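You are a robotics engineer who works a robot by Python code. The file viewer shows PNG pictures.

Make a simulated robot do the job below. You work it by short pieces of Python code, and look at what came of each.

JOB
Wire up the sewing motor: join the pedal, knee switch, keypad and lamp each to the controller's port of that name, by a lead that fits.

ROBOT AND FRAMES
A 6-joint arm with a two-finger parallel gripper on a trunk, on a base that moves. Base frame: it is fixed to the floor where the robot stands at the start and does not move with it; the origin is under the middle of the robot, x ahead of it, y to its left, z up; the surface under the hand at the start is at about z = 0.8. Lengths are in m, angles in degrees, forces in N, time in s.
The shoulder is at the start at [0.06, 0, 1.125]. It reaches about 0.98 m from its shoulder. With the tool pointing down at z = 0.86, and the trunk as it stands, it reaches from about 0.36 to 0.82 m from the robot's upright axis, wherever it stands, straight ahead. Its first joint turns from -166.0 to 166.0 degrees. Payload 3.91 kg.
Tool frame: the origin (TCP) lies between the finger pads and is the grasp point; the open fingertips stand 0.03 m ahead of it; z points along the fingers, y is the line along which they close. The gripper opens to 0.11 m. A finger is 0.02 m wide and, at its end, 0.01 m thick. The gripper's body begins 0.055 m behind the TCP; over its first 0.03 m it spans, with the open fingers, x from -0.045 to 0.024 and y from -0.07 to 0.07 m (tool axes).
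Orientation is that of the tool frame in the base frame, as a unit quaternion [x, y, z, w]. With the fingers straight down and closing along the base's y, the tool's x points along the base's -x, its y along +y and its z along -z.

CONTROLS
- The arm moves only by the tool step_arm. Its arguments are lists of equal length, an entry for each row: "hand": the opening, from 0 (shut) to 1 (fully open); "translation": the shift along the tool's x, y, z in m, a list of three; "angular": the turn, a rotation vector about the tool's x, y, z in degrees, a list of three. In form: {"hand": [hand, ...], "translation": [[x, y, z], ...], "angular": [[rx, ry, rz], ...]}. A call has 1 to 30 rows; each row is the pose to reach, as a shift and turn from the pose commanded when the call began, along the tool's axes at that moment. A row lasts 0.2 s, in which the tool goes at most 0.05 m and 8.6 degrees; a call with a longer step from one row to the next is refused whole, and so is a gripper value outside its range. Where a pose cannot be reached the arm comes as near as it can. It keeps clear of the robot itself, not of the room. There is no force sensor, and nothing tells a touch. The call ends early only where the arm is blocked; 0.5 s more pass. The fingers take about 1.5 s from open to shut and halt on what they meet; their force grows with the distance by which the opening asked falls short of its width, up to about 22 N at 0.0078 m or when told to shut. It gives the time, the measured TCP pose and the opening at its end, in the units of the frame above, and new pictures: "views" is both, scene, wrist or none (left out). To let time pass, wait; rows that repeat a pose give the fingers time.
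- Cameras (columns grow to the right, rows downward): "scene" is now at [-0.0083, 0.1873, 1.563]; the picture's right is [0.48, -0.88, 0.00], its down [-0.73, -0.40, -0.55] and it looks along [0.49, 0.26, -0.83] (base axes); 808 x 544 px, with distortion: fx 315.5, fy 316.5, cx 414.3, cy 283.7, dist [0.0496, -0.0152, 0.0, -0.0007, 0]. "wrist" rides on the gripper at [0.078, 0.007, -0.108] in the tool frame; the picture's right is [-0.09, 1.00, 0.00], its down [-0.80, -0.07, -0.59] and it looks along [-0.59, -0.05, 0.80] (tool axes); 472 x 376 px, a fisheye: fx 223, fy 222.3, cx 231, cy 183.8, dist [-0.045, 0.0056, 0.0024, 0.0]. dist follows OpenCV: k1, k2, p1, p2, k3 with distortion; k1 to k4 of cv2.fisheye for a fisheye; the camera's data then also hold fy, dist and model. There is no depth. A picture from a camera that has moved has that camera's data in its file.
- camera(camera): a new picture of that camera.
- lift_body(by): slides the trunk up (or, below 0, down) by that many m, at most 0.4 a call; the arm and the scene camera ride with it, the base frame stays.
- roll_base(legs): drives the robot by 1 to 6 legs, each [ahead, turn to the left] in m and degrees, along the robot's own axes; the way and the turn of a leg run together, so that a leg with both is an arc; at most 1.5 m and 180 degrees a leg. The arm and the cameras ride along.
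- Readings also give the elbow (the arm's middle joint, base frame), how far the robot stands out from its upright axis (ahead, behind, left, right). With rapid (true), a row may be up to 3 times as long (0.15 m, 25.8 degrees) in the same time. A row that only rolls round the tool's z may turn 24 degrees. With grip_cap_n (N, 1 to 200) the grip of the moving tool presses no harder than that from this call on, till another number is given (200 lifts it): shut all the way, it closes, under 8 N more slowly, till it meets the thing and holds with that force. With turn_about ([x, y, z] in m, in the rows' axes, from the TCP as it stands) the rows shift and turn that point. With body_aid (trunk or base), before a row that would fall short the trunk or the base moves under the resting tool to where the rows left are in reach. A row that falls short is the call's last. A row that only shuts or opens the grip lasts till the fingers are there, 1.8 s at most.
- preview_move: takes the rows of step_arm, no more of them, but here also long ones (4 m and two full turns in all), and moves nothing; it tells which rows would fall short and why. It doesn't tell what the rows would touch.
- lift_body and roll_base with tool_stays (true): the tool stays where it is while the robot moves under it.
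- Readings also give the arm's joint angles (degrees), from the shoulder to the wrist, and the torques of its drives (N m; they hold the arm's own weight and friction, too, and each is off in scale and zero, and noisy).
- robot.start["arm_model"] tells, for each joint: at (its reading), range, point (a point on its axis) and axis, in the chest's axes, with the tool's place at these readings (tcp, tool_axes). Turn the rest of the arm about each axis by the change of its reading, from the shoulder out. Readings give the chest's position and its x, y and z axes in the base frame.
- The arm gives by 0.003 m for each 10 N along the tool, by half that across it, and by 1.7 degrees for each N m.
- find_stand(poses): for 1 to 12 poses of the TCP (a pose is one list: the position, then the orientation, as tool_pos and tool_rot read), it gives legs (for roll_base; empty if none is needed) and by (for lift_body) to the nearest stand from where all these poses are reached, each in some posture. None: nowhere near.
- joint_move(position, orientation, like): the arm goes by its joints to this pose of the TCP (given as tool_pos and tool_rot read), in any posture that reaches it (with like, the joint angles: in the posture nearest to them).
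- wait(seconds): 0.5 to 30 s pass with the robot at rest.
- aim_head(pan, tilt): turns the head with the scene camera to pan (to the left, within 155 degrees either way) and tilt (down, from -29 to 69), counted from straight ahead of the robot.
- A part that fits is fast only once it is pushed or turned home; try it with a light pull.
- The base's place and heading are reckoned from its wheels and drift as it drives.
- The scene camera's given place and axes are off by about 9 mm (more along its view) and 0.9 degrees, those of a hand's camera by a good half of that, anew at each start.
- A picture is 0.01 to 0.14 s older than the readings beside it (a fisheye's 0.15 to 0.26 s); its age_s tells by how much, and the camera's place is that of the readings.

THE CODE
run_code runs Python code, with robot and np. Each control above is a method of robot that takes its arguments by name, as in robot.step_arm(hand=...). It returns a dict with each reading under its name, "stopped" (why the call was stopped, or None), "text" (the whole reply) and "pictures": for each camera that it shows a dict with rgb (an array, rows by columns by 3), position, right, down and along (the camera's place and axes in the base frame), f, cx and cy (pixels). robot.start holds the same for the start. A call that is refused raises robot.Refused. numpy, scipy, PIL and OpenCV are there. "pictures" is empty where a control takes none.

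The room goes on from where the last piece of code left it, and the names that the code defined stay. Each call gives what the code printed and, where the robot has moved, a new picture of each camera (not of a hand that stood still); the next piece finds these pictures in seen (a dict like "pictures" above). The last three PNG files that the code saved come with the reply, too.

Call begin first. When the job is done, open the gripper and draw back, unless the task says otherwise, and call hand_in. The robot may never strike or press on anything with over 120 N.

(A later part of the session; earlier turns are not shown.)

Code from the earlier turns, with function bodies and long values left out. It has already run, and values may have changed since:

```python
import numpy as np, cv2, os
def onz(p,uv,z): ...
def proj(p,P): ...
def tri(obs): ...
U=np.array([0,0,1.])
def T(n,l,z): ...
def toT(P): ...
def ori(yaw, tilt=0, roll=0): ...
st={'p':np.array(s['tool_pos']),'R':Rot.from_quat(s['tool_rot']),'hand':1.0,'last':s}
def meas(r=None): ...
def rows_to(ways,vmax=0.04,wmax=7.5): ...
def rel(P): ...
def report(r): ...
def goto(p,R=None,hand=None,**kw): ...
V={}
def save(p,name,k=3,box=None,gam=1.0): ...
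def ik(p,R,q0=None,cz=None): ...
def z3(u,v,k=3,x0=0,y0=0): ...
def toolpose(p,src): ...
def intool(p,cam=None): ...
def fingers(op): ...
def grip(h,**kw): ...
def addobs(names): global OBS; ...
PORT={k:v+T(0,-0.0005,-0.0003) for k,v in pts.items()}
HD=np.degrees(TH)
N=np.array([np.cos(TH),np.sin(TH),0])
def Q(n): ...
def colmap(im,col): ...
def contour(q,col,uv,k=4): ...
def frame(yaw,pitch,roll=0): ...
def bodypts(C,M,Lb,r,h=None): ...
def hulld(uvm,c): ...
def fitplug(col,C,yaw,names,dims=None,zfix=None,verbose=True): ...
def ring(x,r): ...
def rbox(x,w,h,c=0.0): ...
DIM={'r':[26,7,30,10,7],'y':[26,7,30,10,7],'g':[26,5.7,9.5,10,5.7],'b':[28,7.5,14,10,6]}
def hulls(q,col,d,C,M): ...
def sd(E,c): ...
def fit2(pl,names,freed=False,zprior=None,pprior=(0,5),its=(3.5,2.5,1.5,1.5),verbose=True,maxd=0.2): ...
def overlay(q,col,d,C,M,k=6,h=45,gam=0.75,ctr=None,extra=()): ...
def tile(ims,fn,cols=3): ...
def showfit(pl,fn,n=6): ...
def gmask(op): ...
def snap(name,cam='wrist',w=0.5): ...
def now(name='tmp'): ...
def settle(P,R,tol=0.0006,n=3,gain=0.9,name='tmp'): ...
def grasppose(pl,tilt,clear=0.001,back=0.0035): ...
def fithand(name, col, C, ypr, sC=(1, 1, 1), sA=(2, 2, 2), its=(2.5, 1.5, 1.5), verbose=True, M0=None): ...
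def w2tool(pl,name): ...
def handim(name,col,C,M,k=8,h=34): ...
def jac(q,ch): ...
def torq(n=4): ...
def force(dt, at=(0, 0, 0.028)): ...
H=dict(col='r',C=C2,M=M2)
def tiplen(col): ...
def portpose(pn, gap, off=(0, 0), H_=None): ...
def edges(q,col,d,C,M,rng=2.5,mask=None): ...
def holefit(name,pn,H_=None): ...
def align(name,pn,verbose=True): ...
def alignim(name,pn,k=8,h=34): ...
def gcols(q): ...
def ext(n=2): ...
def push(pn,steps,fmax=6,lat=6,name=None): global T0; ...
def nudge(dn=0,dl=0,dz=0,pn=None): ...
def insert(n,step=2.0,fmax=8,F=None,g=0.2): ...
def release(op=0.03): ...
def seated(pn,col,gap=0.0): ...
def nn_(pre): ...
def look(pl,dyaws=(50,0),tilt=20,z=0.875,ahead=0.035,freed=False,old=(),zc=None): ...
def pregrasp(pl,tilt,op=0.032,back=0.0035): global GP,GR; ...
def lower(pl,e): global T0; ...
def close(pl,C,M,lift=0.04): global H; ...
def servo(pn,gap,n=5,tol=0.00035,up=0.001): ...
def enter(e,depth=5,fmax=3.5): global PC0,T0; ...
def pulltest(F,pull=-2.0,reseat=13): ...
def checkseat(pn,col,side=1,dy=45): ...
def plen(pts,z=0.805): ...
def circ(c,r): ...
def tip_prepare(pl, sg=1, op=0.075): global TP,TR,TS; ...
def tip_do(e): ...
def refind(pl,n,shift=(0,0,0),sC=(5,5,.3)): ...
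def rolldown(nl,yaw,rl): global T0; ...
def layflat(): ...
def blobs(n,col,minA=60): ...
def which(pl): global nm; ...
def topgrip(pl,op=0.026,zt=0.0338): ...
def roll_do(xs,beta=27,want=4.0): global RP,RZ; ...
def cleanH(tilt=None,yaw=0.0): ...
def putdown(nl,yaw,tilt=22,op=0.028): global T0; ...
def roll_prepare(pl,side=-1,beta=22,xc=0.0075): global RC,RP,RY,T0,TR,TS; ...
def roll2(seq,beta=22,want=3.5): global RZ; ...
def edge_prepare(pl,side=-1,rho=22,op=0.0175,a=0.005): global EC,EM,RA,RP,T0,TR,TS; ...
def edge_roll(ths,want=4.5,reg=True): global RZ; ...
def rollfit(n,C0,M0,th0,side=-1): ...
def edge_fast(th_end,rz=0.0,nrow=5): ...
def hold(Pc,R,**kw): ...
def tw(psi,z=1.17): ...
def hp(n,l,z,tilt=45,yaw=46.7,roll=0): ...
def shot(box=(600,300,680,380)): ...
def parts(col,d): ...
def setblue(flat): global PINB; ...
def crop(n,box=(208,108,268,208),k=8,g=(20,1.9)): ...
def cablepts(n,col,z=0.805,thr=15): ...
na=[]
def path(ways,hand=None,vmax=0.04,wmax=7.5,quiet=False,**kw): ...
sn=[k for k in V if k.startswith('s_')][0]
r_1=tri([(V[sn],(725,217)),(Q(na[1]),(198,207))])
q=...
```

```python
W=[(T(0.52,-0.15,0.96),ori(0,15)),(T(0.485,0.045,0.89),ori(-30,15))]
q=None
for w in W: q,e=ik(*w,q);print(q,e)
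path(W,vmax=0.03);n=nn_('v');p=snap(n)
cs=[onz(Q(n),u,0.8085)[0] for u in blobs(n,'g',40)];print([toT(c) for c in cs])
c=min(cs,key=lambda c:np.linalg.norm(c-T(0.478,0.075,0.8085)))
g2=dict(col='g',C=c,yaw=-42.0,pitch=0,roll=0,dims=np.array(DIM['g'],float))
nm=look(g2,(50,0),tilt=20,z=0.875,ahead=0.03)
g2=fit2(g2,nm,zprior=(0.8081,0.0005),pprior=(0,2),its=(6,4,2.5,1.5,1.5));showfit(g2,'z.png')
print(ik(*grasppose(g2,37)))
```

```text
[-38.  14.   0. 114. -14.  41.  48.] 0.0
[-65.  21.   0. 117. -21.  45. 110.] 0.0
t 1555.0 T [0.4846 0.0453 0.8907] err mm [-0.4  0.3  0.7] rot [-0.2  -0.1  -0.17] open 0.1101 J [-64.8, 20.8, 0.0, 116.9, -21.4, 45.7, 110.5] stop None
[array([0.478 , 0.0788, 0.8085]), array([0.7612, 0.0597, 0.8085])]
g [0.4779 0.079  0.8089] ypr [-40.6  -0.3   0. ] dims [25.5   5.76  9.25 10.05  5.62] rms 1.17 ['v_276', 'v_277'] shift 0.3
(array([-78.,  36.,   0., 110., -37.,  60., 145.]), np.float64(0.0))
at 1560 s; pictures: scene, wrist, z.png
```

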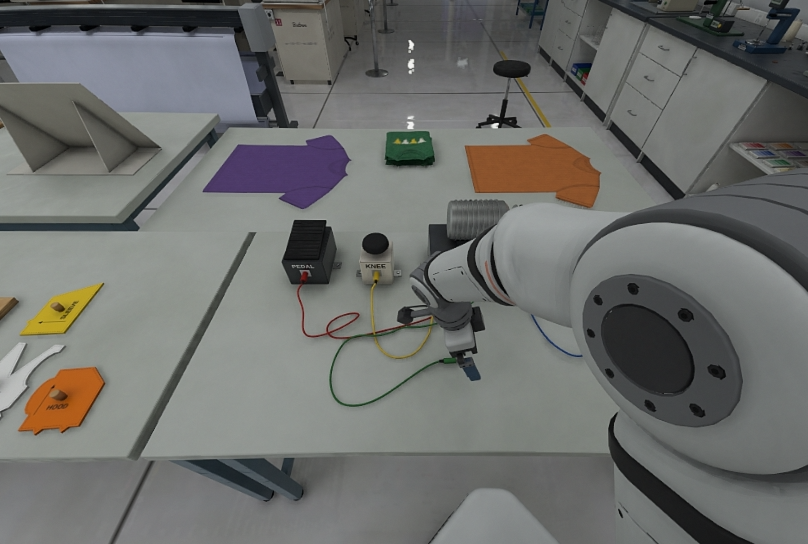

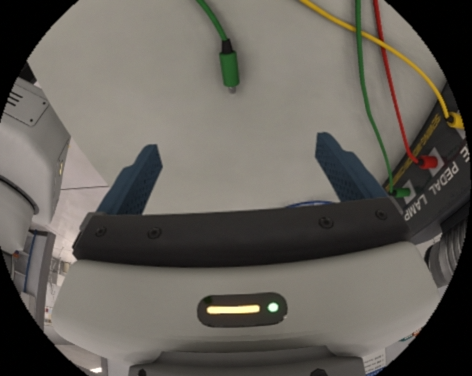

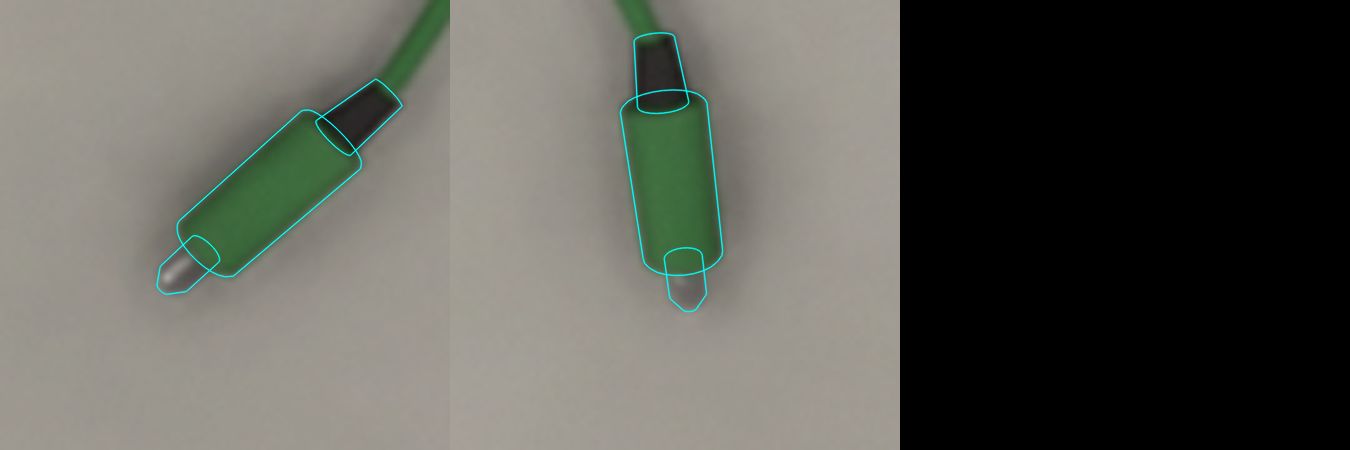

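```python
g2['pitch']=0;g2['dims']=np.array(DIM['g']);g2['C'][2]=0.8083
n,C,M,e=pregrasp(g2,37,op=0.026,back=0.003)
n,C,M=lower(g2,e)
tile([handim(n,'g',C,M,8)],'z.png',1)
print('below tcp',(C[0]*np.sin(np.radians(37))+C[2]*np.cos(np.radians(37)))*1e3)
```

```text
predicted [10.4 -0.8 39.2]
inhand g_278 C [12.1 -1.  37.4] axis yaw 0.1 tilt 37.3 delta [-2.4  -0.27  0.39  0.03  0.01 -0.  ] n [51, 8, 0] rms 0.6
correction [-1.2  3.4  0.7]
  z 0.8327 [ 0.   0.1 -0.1]
  z 0.832 [-0.  -0.  -0.1]
  z 0.8313 [-0. -0.  0.]
  z 0.8306 [ 0.1 -0.  -0. ]
  z 0.8299 [ 0.  -0.1 -0.1]
  z 0.8292 [ 0.  -0.1 -0.3]
  z 0.8285 [ 0.   0.6 -3.5]
predicted [-1.9  0.2 27.5]
inhand g_279 C [ 0.9  0.3 26.1] axis yaw 0.1 tilt 37.4 delta [-3.12  0.18 -0.61  0.05 -0.02  0.  ] n [51, 5, 0] rms 0.62
below tcp 21.390506482888405
at 1576 s; pictures: scene, wrist, z.png
```

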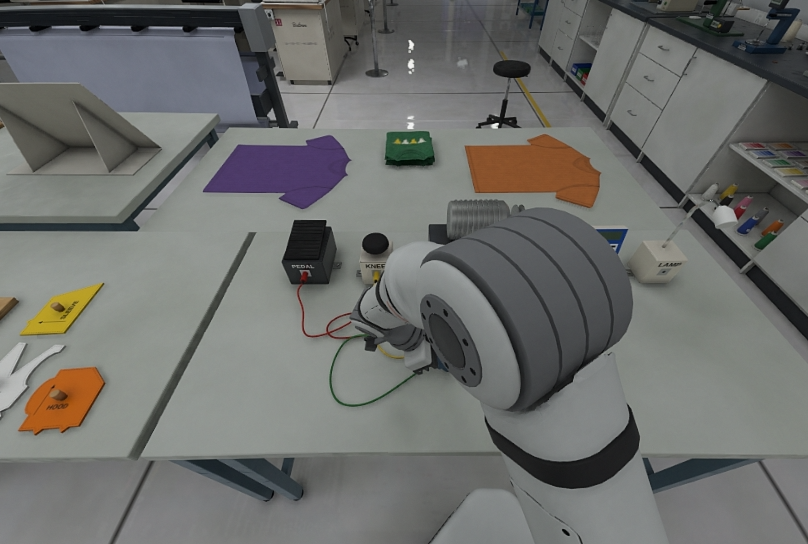

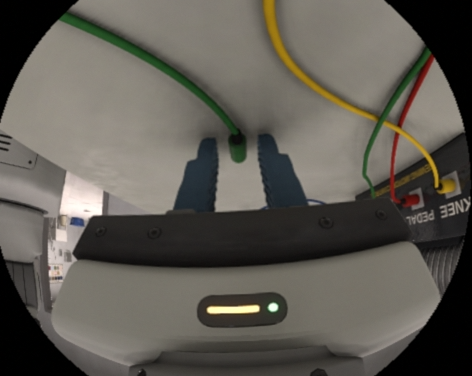

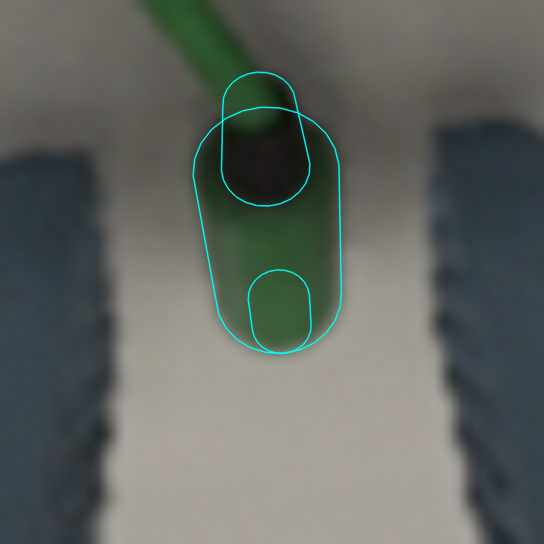

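```python
Cp,Mp=w2tool(g2,n);Cp,Mp=fithand(n,'g',Cp,Mp,(.4,1.5,.7),(1,.1,.5),its=(3.5,2.5,1.5,1.5))
ims=close(g2,Cp,Mp)
Ch,Mh=fithand(H['ref'],'g',Cp*[1,0,1],Mp,(.3,1,.5),(1,1,2));H['C'],H['M']=Ch,Mh
tile(ims+[handim(H['ref'],'g',Ch,Mh,7)],'z.png',3)
```

```text
inhand g_279 C [ 0.6  0.3 26.9] axis yaw 0.1 tilt 37.4 delta [-2.31  0.17 -1.02  0.06  0.    0.  ] n [50, 5, 0] rms 0.96
opening 0.0108
inhand g_280 C [ 0.4 -0.1 27. ] axis yaw -0.6 tilt 37.1 delta [ 0.22 -0.13  0.03 -0.75  0.31 -0.  ] n [9, 5, 0] rms 0.37
opening 0.0108
inhand g_281 C [ 0.3 -0.1 27.1] axis yaw -0.4 tilt 37.1 delta [ 0.13  0.04 -0.04  0.22  0.04 -0.  ] n [10, 7, 0] rms 0.83
inhand g_281 C [ 0.4 -0.1 26.9] axis yaw -0.3 tilt 37.2 delta [ 0.08 -0.07  0.11 -0.47  0.19 -0.  ] n [10, 7, 0] rms 0.86
at 1580 s; pictures: scene, wrist, z.png
```

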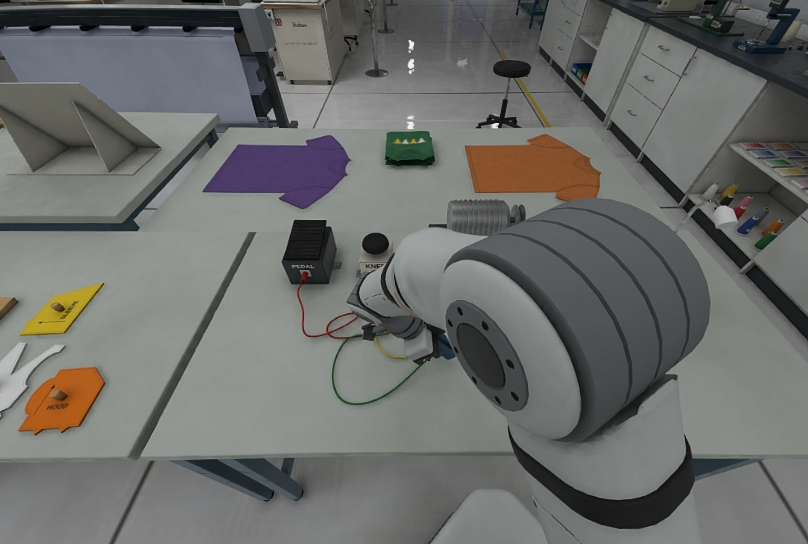

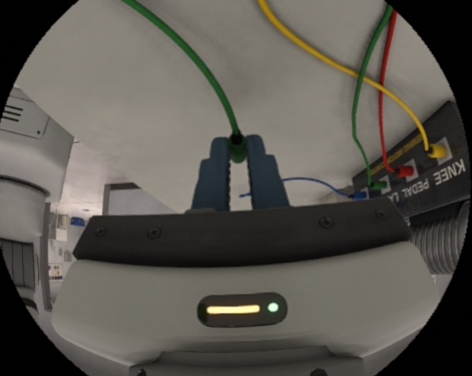

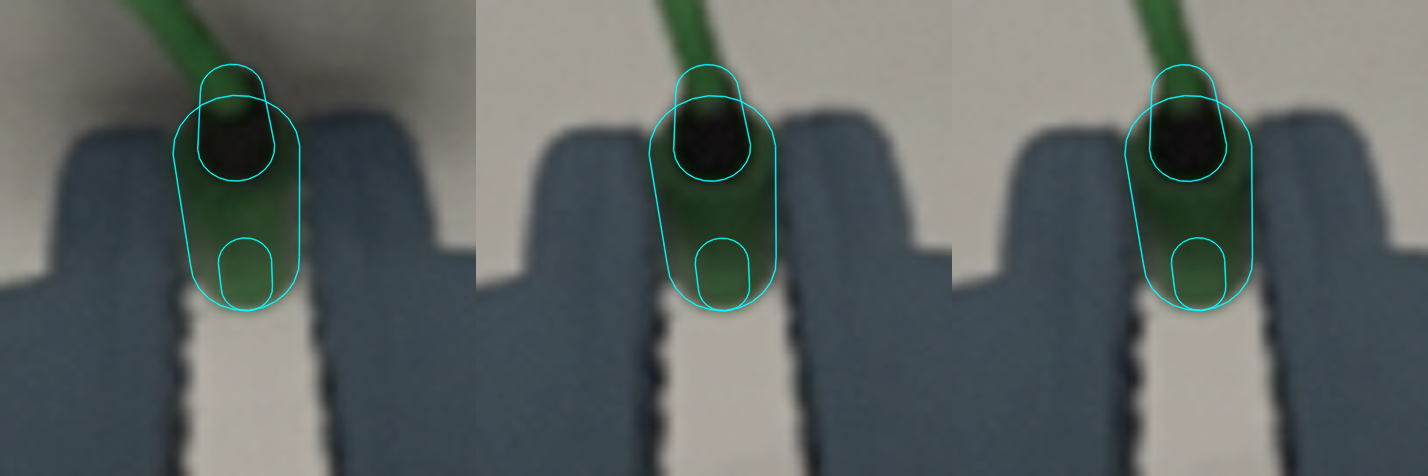

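```python
cleanH(37.2,0)
CUR='Lm';P,R=portpose(CUR,0.09)
W=[hp(0.46,-0.02,0.87,22,-40),hp(0.45,-0.22,0.87,15,-30),hp(0.46,-0.38,0.87,15,5),hp(0.52,-0.46,0.865,22,40),(P+U*0.005,R)]
q=None
for w in W+[portpose(CUR,0.03),portpose(CUR,-0.009)]: q,e=ik(*w,q);print(q,e)
path(W,vmax=0.015,wmax=5)
```

```text
[-62.  18.   0. 122. -29.  48. 123.] 0.0
[-30.  16.   0. 124. -23.  35.  79.] 0.0
[ -8.  23.   0. 112.  -2.  30.   5.] 0.0
[ -1.  34.   0.  95.  24.  35. -57.] 0.0
[ -1.  41.   0.  91.  54.  32. -89.] 0.0
[ -5.  47.   0.  81.  48.  33. -79.] 0.0
[ -7.  51.   0.  73.  43.  34. -72.] 0.0
t 1589.9 T [ 0.5745 -0.4712  0.8746] err mm [ 0.2 -2.1  2.4] rot [ 0.01 -0.38 -0.31] open 0.0108 J [-0.5, 40.5, 0.0, 91.4, 55.2, 32.2, -89.9] stop None
at 1590 s; pictures: scene, wrist
```

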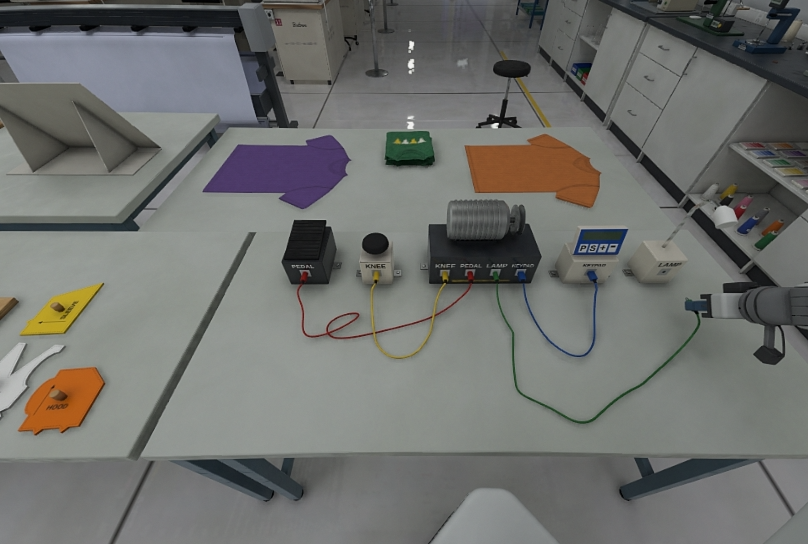

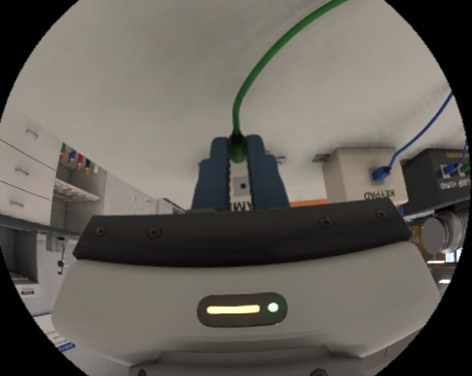

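```python
P,R=portpose(CUR,0.035);goto(P,R,vmax=0.008)
n,e=servo(CUR,0.022,up=0.0005);im1=alignim(n,CUR)
n,e=servo(CUR,0.012,up=0.0005,n=3)
C,M=fithand(n,'g',H['C'],H['M'],(.5,.5,.3),(2,1.5,2))
tile([im1,alignim(n,CUR)],'z.png',2)
```

```text
t 1591.8 T [ 0.6271 -0.4697  0.8685] err mm [-2.2 -0.7  1.3] rot [-0.03 -0.48 -0.32] open 0.0108 J [-4.1, 45.6, 0.0, 82.3, 49.9, 32.6, -80.9] stop None
h_282 hole - tip (n,l,z) mm [37.06  1.1  -1.37] hole vs map [0.12 0.2  0.36] axis deg [-0.32  0.49] rms 2.0 402
h_282 hole - tip (n,l,z) mm [21.1   1.2  -1.15] hole vs map [-0.11  0.42 -0.3 ] axis deg [-0.17  0.41] rms 1.9 345
h_282 hole - tip (n,l,z) mm [20.9   0.44 -0.55] hole vs map [-0.06  0.09 -0.16] axis deg [-0.24  0.4 ] rms 1.9 352
h_282 hole - tip (n,l,z) mm [20.89  0.46 -0.52] hole vs map [-0.06  0.08 -0.17] axis deg [-0.29  0.4 ] rms 2.0 353
h_282 hole - tip (n,l,z) mm [20.52 -0.42 -0.04] hole vs map [-0.    0.84 -0.05] axis deg [-0.34  0.42] rms 2.2 357
h_283 hole - tip (n,l,z) mm [20.49 -0.42 -0.02] hole vs map [ 0.01  0.81 -0.03] axis deg [-0.34  0.42] rms 1.8 357
h_283 hole - tip (n,l,z) mm [12.4  -0.06 -1.47] hole vs map [0.23 0.64 0.57] axis deg [-0.35  0.4 ] rms 2.2 274
h_283 hole - tip (n,l,z) mm [12.27 -0.09 -1.41] hole vs map [0.1  1.06 0.21] axis deg [-0.42  0.39] rms 1.9 282
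inhand h_283 C [ 0.3 -0.1 26.9] axis yaw -0.8 tilt 37.1 delta [ 0.12  0.02  0.01 -0.84  0.09 -0.  ] n [7, 6, 0] rms 0.78
at 1599 s; pictures: scene, wrist, z.png
```

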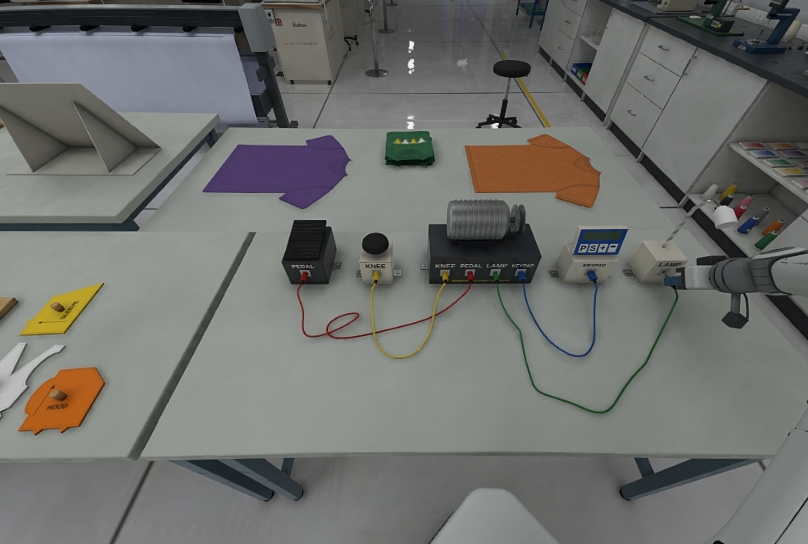

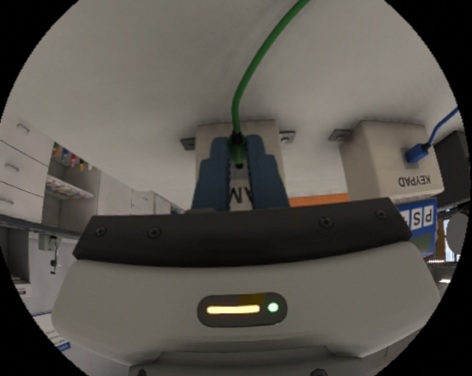

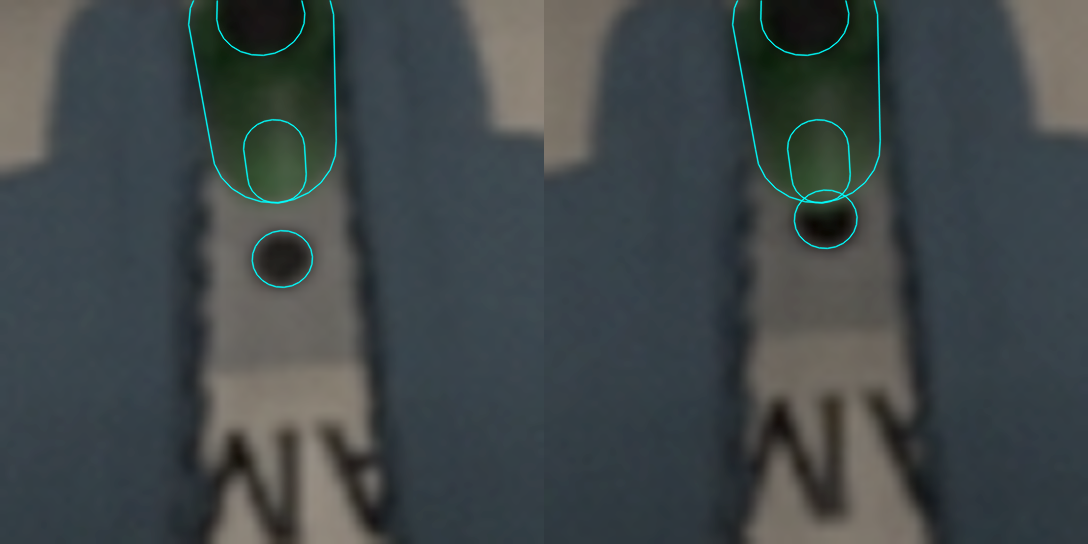

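```python
F=enter(e,depth=4,fmax=3.5)
n=nn_('h');snap(n);tile([crop(n)],'z.png',1)
```

```text
cmd [ 7.3 -0.   0. ] tip-port [-4.9 -0.6  0.9] F [-0.1  0.   0. ]
cmd [10.3 -0.   0. ] tip-port [-2.3  0.5  1.3] F [ 0.8 -1.3 -0.5]
cmd [11.5  0.3  0. ] tip-port [-2.4  0.4  2. ] F [ 2.  -0.6 -2.7]
cmd [12.8  0.5  0.5] tip-port [-0.9  1.1  1.8] F [ 2.9 -0.5 -1.7]
cmd [14.   0.5  0.9] tip-port [-0.5  1.   1.7] F [ 3.6 -0.6 -1.5]
at 1610 s; pictures: scene, wrist, z.png
```

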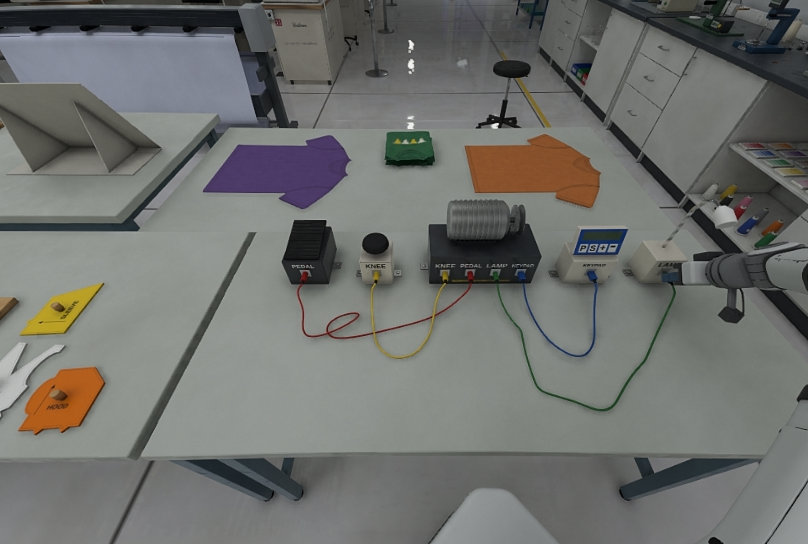

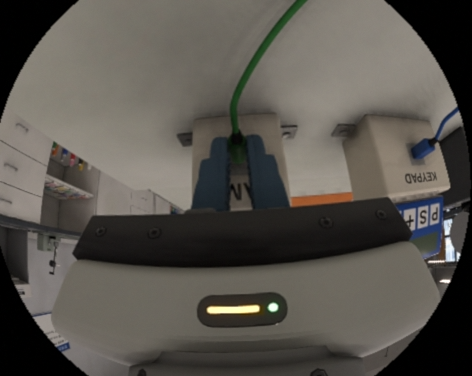

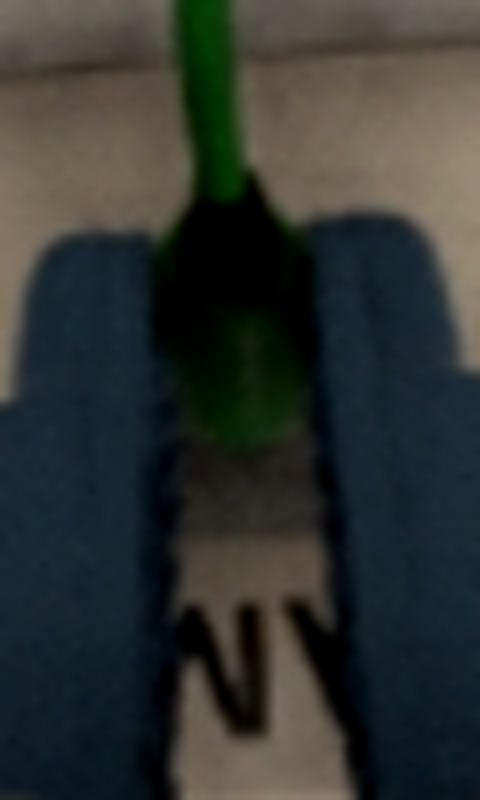

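```python
F=nudge(0.4,0.1,0.6)
F=insert(6,1.0,10,F)
n2=nn_('h');snap(n2);tile([crop(n),crop(n2)],'z.png',2)
```

```text
cmd [14.4  0.6  1.5] tip-port [-1.   1.5  1.7] F [ 4.1  1.2 -0.2]
cmd [15.4  0.3  1.5] tip-port [0.3 0.9 1.2] F [ 5.  -0.4 -0. ]
cmd [16.4  0.3  1.5] tip-port [0.9 1.  1.6] F [6.3 1.1 0. ]
cmd [17.4  0.1  1.5] tip-port [1.9 0.2 1.8] F [ 8.3 -1.   0.1]
cmd [18.4  0.3  1.5] tip-port [ 2.  -0.   1.2] F [9.2 0.4 0.2]
cmd [19.4  0.3  1.5] tip-port [3.1 0.8 2.4] F [11.9 -0.1 -1.4]
at 1619 s; pictures: scene, wrist, z.png
```

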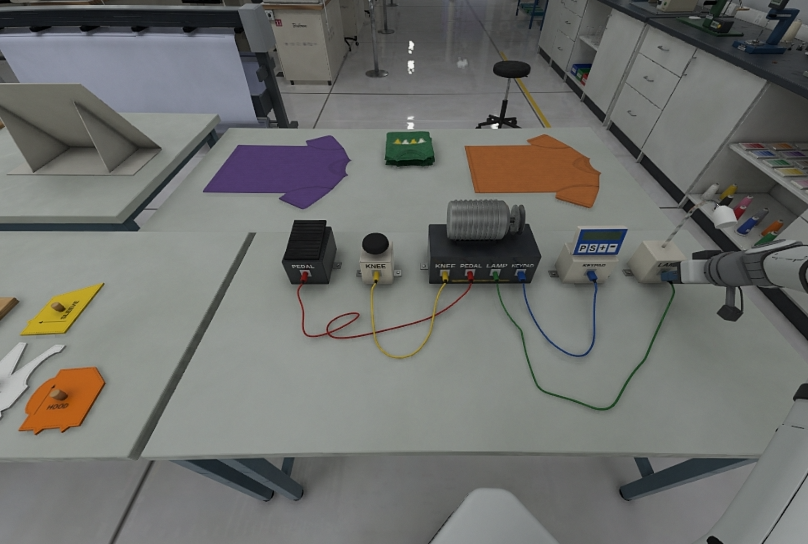

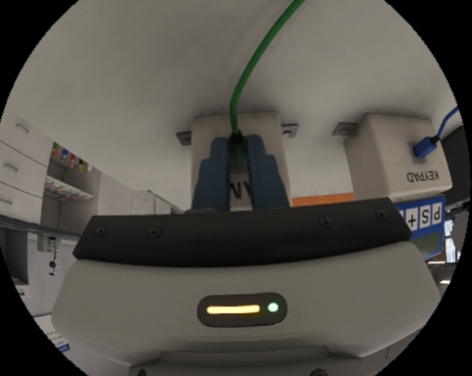

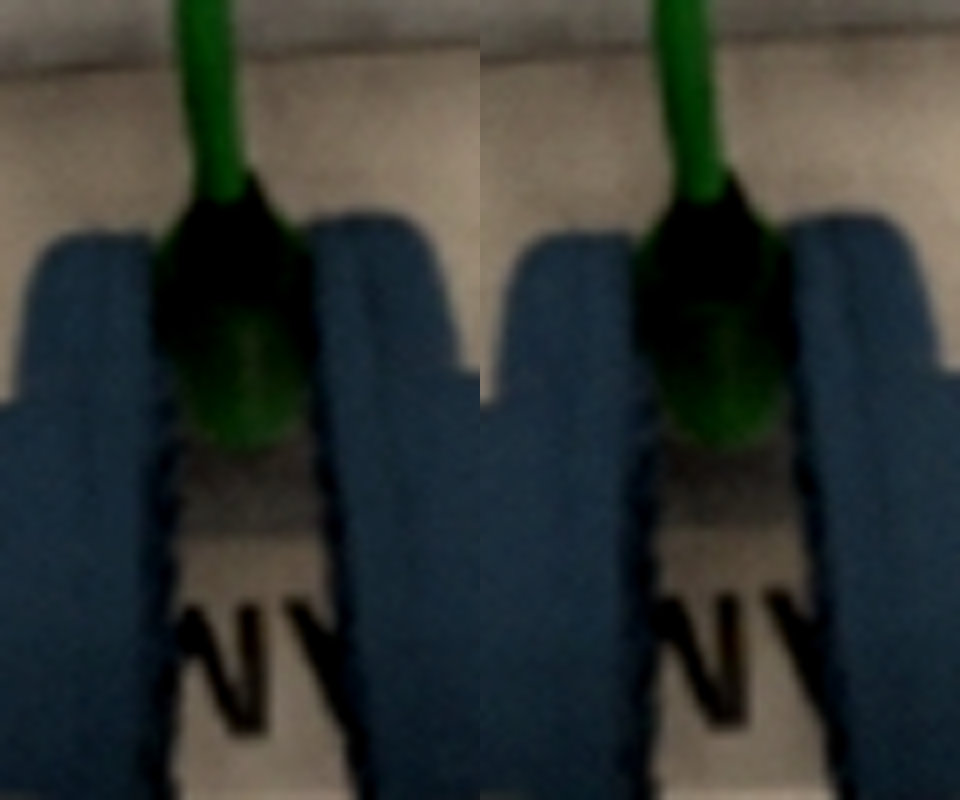

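```python
F=insert(10,1.0,16.5,F)
n3=nn_('h');snap(n3);tile([crop(n2),crop(n3)],'z.png',2)
```

```text
cmd [20.4  0.3  1.8] tip-port [3.1 0.8 2.4] F [11.9 -0.2 -1.2]
cmd [21.4  0.3  2. ] tip-port [4.2 1.4 1.9] F [ 9.4  0.3 -0.1]
cmd [22.4  0.3  2. ] tip-port [ 6.  -0.   0.9] F [ 9.3  0.4 -0.2]
cmd [23.4  0.3  2. ] tip-port [6.5 0.3 0.7] F [ 9.6 -1.3 -0.9]
cmd [24.4  0.6  2.2] tip-port [6.3 0.7 0.8] F [11.6  0.2 -0.8]
cmd [25.4  0.6  2.4] tip-port [6.6 0.2 1.1] F [14.   0.3  0.7]
cmd [26.4  0.6  2.2] tip-port [6.5 0.2 1.1] F [16.6 -0.1 -0.9]
at 1629 s; pictures: scene, wrist, z.png
```

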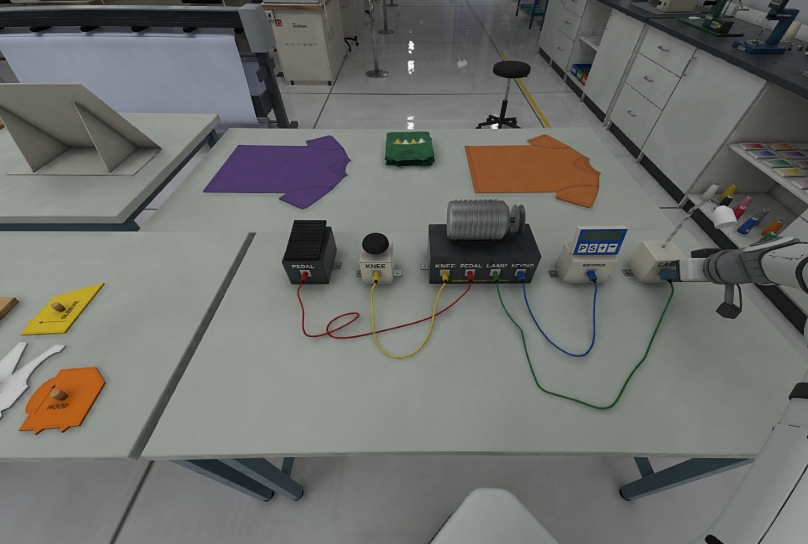

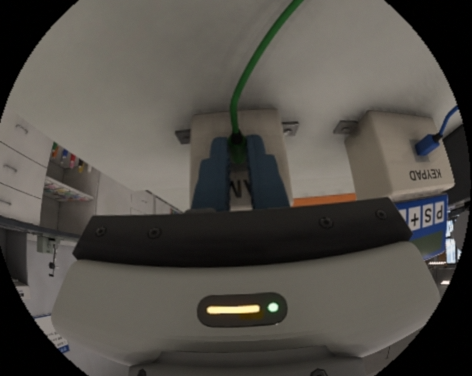

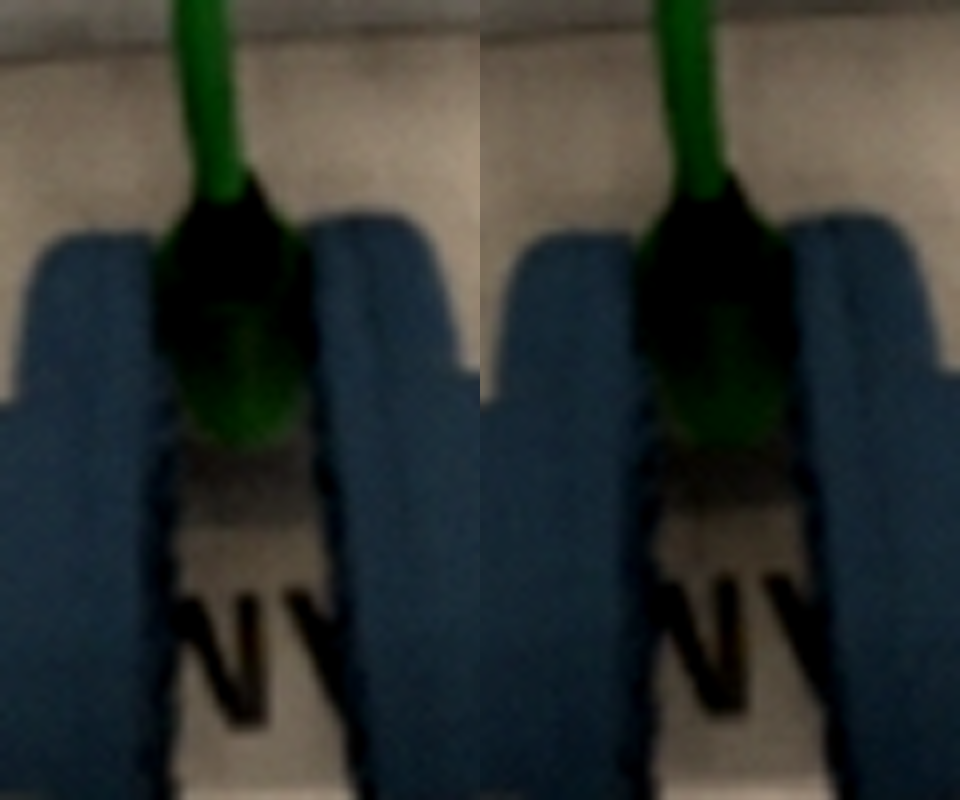

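```python
F=pulltest(F)
grip(0.028/0.11);st['last']=robot.wait(seconds=0.5)
path([(st['p']+T(-0.012,0,0.012),st['R']),(st['p']+T(-0.06,0,0.04),st['R'])],vmax=0.01)
W=[(T(0.59,-0.42,0.92),ori(30,25)),(T(0.615,-0.40,0.905),ori(HD-50,20))]
q=None
for w in W: q,e=ik(*w,q);print(q,e)
path(W,vmax=0.015,wmax=4);grip(0.7);n=nn_('k');snap(n)
C,M=seated('Lm','g');qq=Q(n);c=proj(qq,C)[0];print(c)
tile([overlay(qq,'g',DIM['g'],C,M,k=8,h=40,ctr=c),overlay(qq,'g',DIM['g'],C+U*.3,M,k=8,h=40,ctr=c)],'z.png',2)
```

```text
cmd [23.4  0.6  2.2] tip-port [6.7 0.4 0.6] F [ 9.1 -1.1 -0.7]
cmd [20.4  0.7  2.2] tip-port [6.4 0.5 0.9] F [4.2 0.9 1.2]
cmd [18.5  0.7  2.1] tip-port [ 6.6 -0.   1.2] F [-2.  -0.5  3.4]
cmd [21.5  0.7  2.1] tip-port [6.5 0.3 1.6] F [5.2 0.8 3.4]
cmd [24.1  0.7  2.1] tip-port [7.2 1.2 1.3] F [12.6  0.4  3. ]
cmd [24.8  0.7  2.1] tip-port [7.  0.2 0.8] F [15.1  0.1  2.9]
cmd [20.6  0.7  2.1] tip-port [6.3 0.1 1.4] F [5.2 0.8 3.4]
t 1644.8 T [ 0.6108 -0.4685  0.9096] err mm [-2.6 -2.2  1.9] rot [ 0.01 -0.38 -0.31] open 0.028 J [-3.2, 40.8, 0.0, 84.3, 46.8, 34.9, -77.8] stop None
[-10.  35.   0.  90.  16.  33. -32.] 0.0
[-17.  38.   0.  85. -11.  39.  28.] 0.0
t 1648.4 T [ 0.6135 -0.4026  0.9068] err mm [-1.5 -2.6  1.8] rot [-0.25  0.03 -0.25] open 0.028 J [-16.9, 38.0, 0.0, 84.8, -11.4, 38.7, 28.0] stop None
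[255.237  178.7632]
at 1650 s; pictures: scene, wrist, z.png
```

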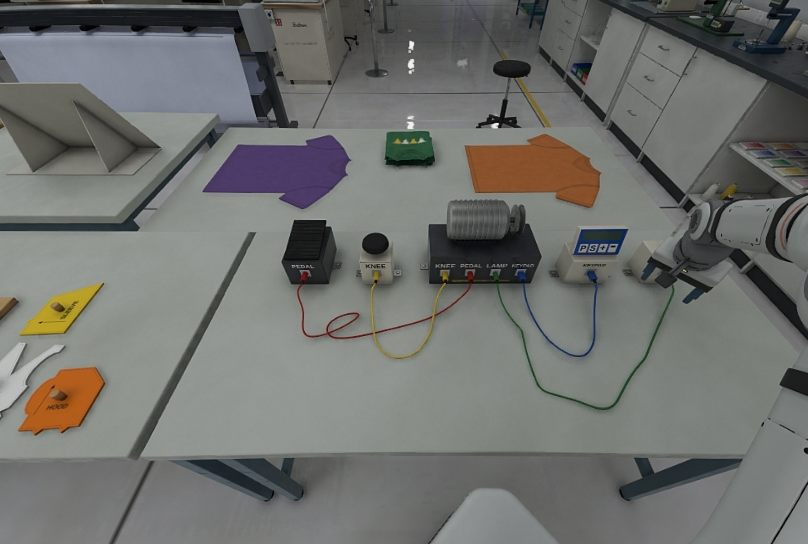

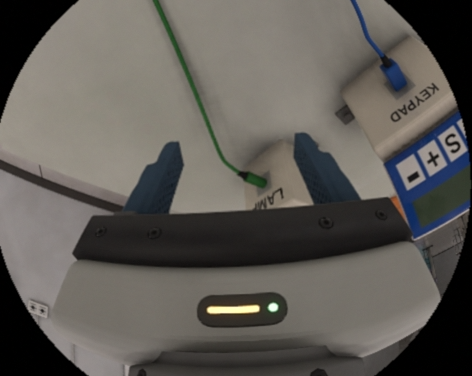

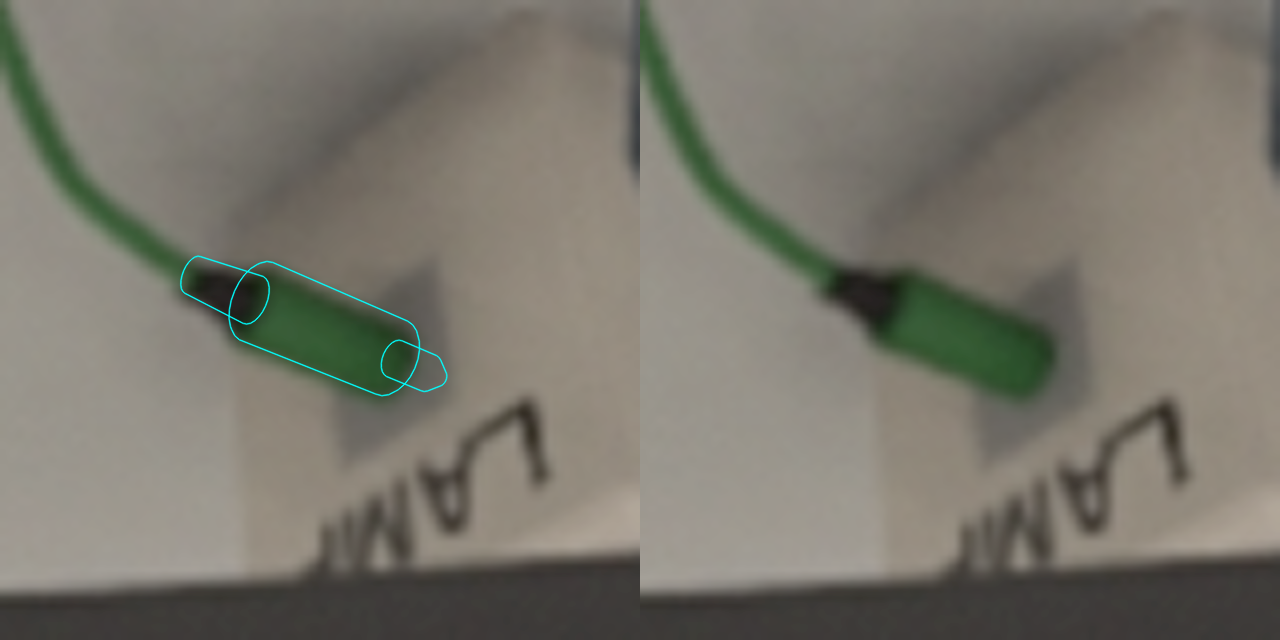

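```python
goto(T(0.57,-0.33,0.93),ori(HD-45,18),hand=1.0,vmax=0.02,quiet=True)
ims=[]
for pn,col in [('Y','b'),('cY','b'),('cL','g'),('cP','r'),('cK','y'),('K','y'),('P','r')]:
    P=T(0.615,toT(PORT[pn])[1]+0.055,0.915);R=ori(HD-45,18);q,e=ik(P,R)
    if e>0.002 or abs(q[5])<12: print('skip',pn,q,e);continue
    goto(P,R,vmax=0.03,quiet=True);n=nn_('k');snap(n)
    C,M=seated(pn,col);qq=Q(n);c=proj(qq,C)[0];ims.append(overlay(qq,col,DIM[col],C,M,k=7,h=32,ctr=c))
tile(ims,'z.png',4)
```

```text
skip P [-94.  75.   0.  11. -18.  92.  91.] 0.066
at 1662 s; pictures: scene, wrist, z.png
```

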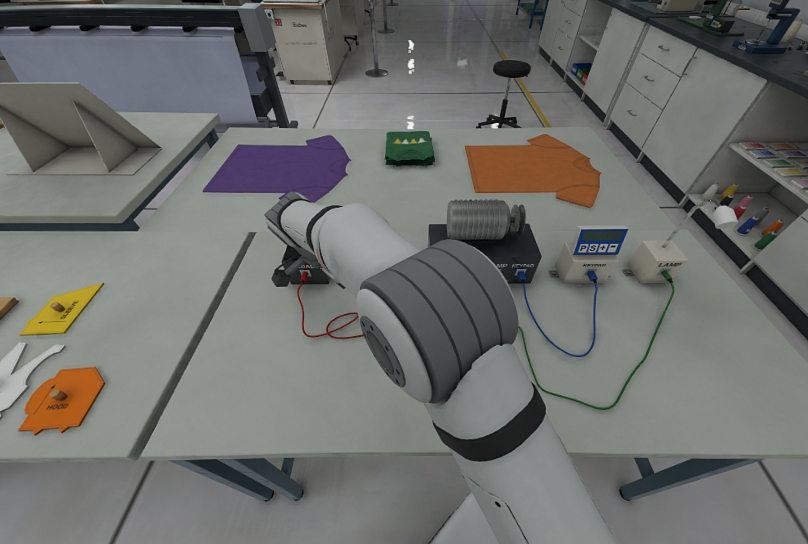

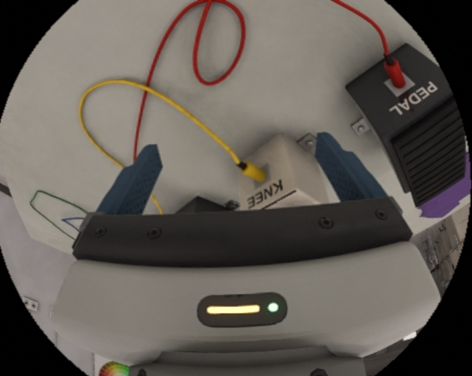

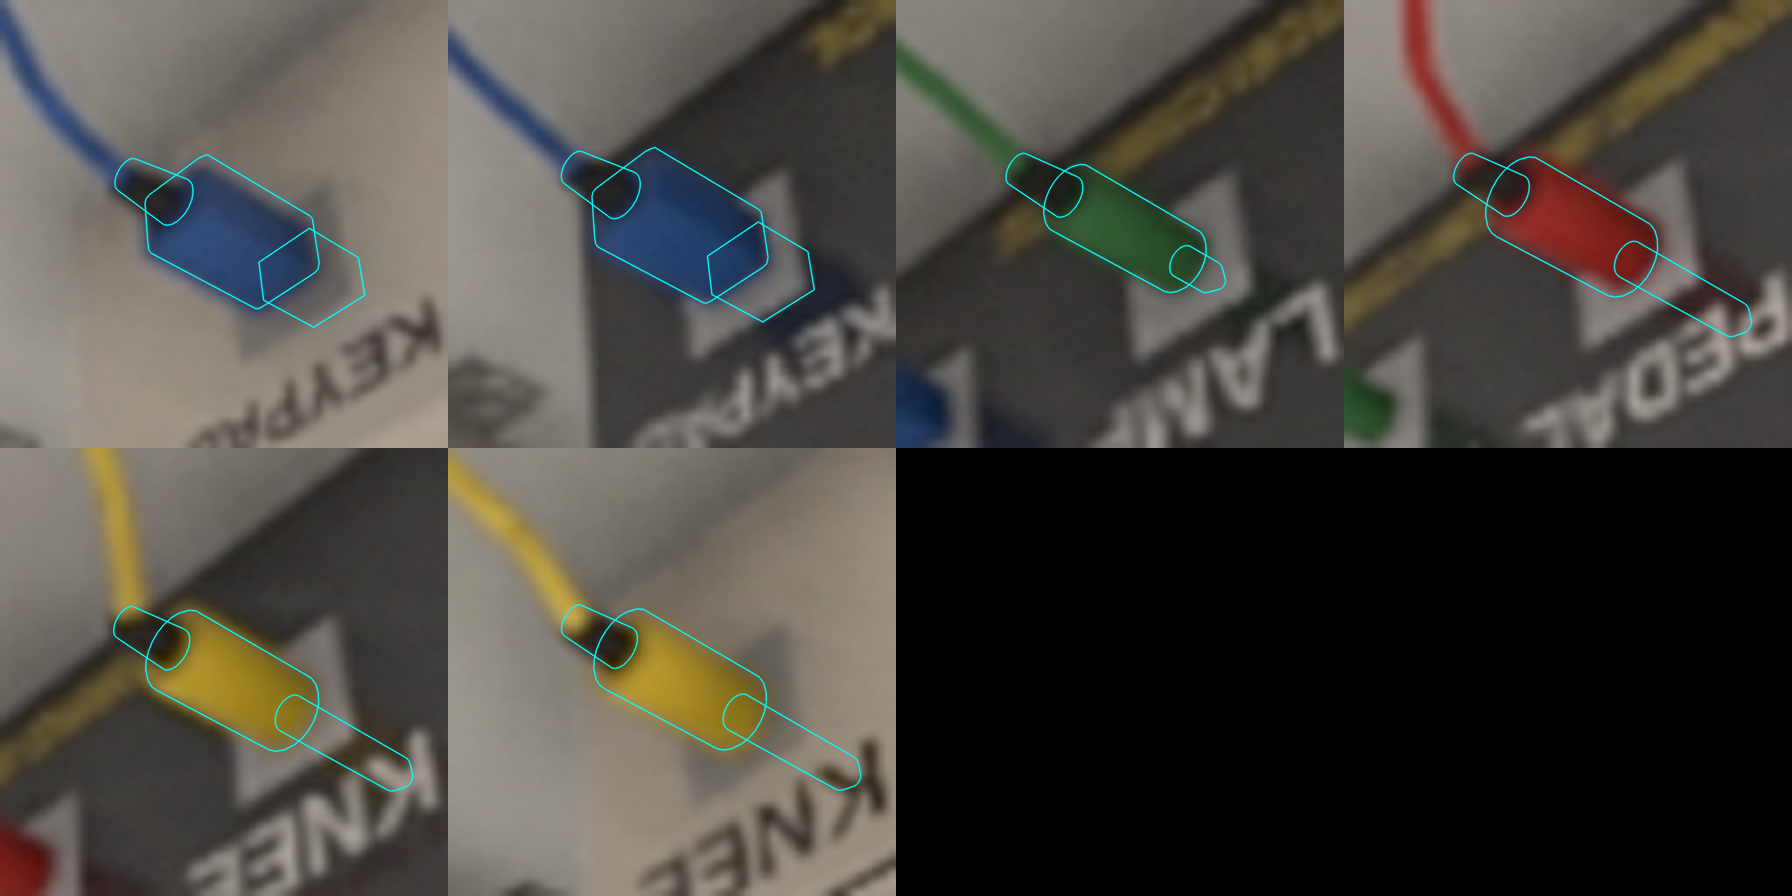

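```python
C,M=seated('P','r');qq=Q(n);c=proj(qq,C)[0]
tile([overlay(qq,'r',DIM['r'],C,M,k=8,h=32,ctr=c),overlay(qq,'r',DIM['r'],C+U*.3,M,k=8,h=32,ctr=c)],'z.png',2)
W=[(T(0.55,0.22,1.02),ori(0,12)),(T(0.48,-0.05,1.08),ori(0,5)),(T(0.36,-0.33,1.08),ori(0,0))]
q=None
for w in W: q,e=ik(*w,q);print(q,e)
path(W,vmax=0.03);st['last']=robot.wait(seconds=3);print(st['last']['text'])
p=snap('final','scene');save(p,'z1.png',3,(250,170,780,450))
```

```text
[-78.  25.   0.  86. -13.  66.  83.] 0.0
[-48.   4.   0. 106.  -4.  67.  49.] 0.0
[ -5.   4.   0. 105.  -0.  70.   5.] 0.0
t 1668.4 T [ 0.3593 -0.3317  1.0808] err mm [-0.7 -1.7  0.8] rot [-0.08 -0.08  0.11] open 0.1102 J [-4.8, 4.1, 0.0, 105.2, 0.0, 70.6, 4.7] stop None
time_s: 1671.4
tool_pos: [0.4857, 0.0359, 1.0805]
tool_rot: [-0.001, 1.0, 0.0, 0.002]
opening: 0.1102
joint angles: [-4.8, 4.0, 0.0, 105.4, 0.0, 70.4, 4.7]
joint torques: [0.52, -11.4, -0.17, -8.09, 0.0, 0.04, 0.11]
elbow: [0.1239, 0.0053, 1.3731]
trunk travel left (down, up): [-0.4, 0.21]
robot x, y, heading: [0.0008, -0.0008, 0.1]
stands out: [0.531, 0.26, 0.283, 0.263]
chest position: [0.0003, 0.0005, 0.9774]
chest axes: [[1.0, 0.0, -0.0001], [0.0, 1.0, 0.0], [0.0001, 0.0, 1.0]]
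head pan, tilt: [45.9, 47.9]
at 1672 s; pictures: scene, wrist, z.png, z1.png
```

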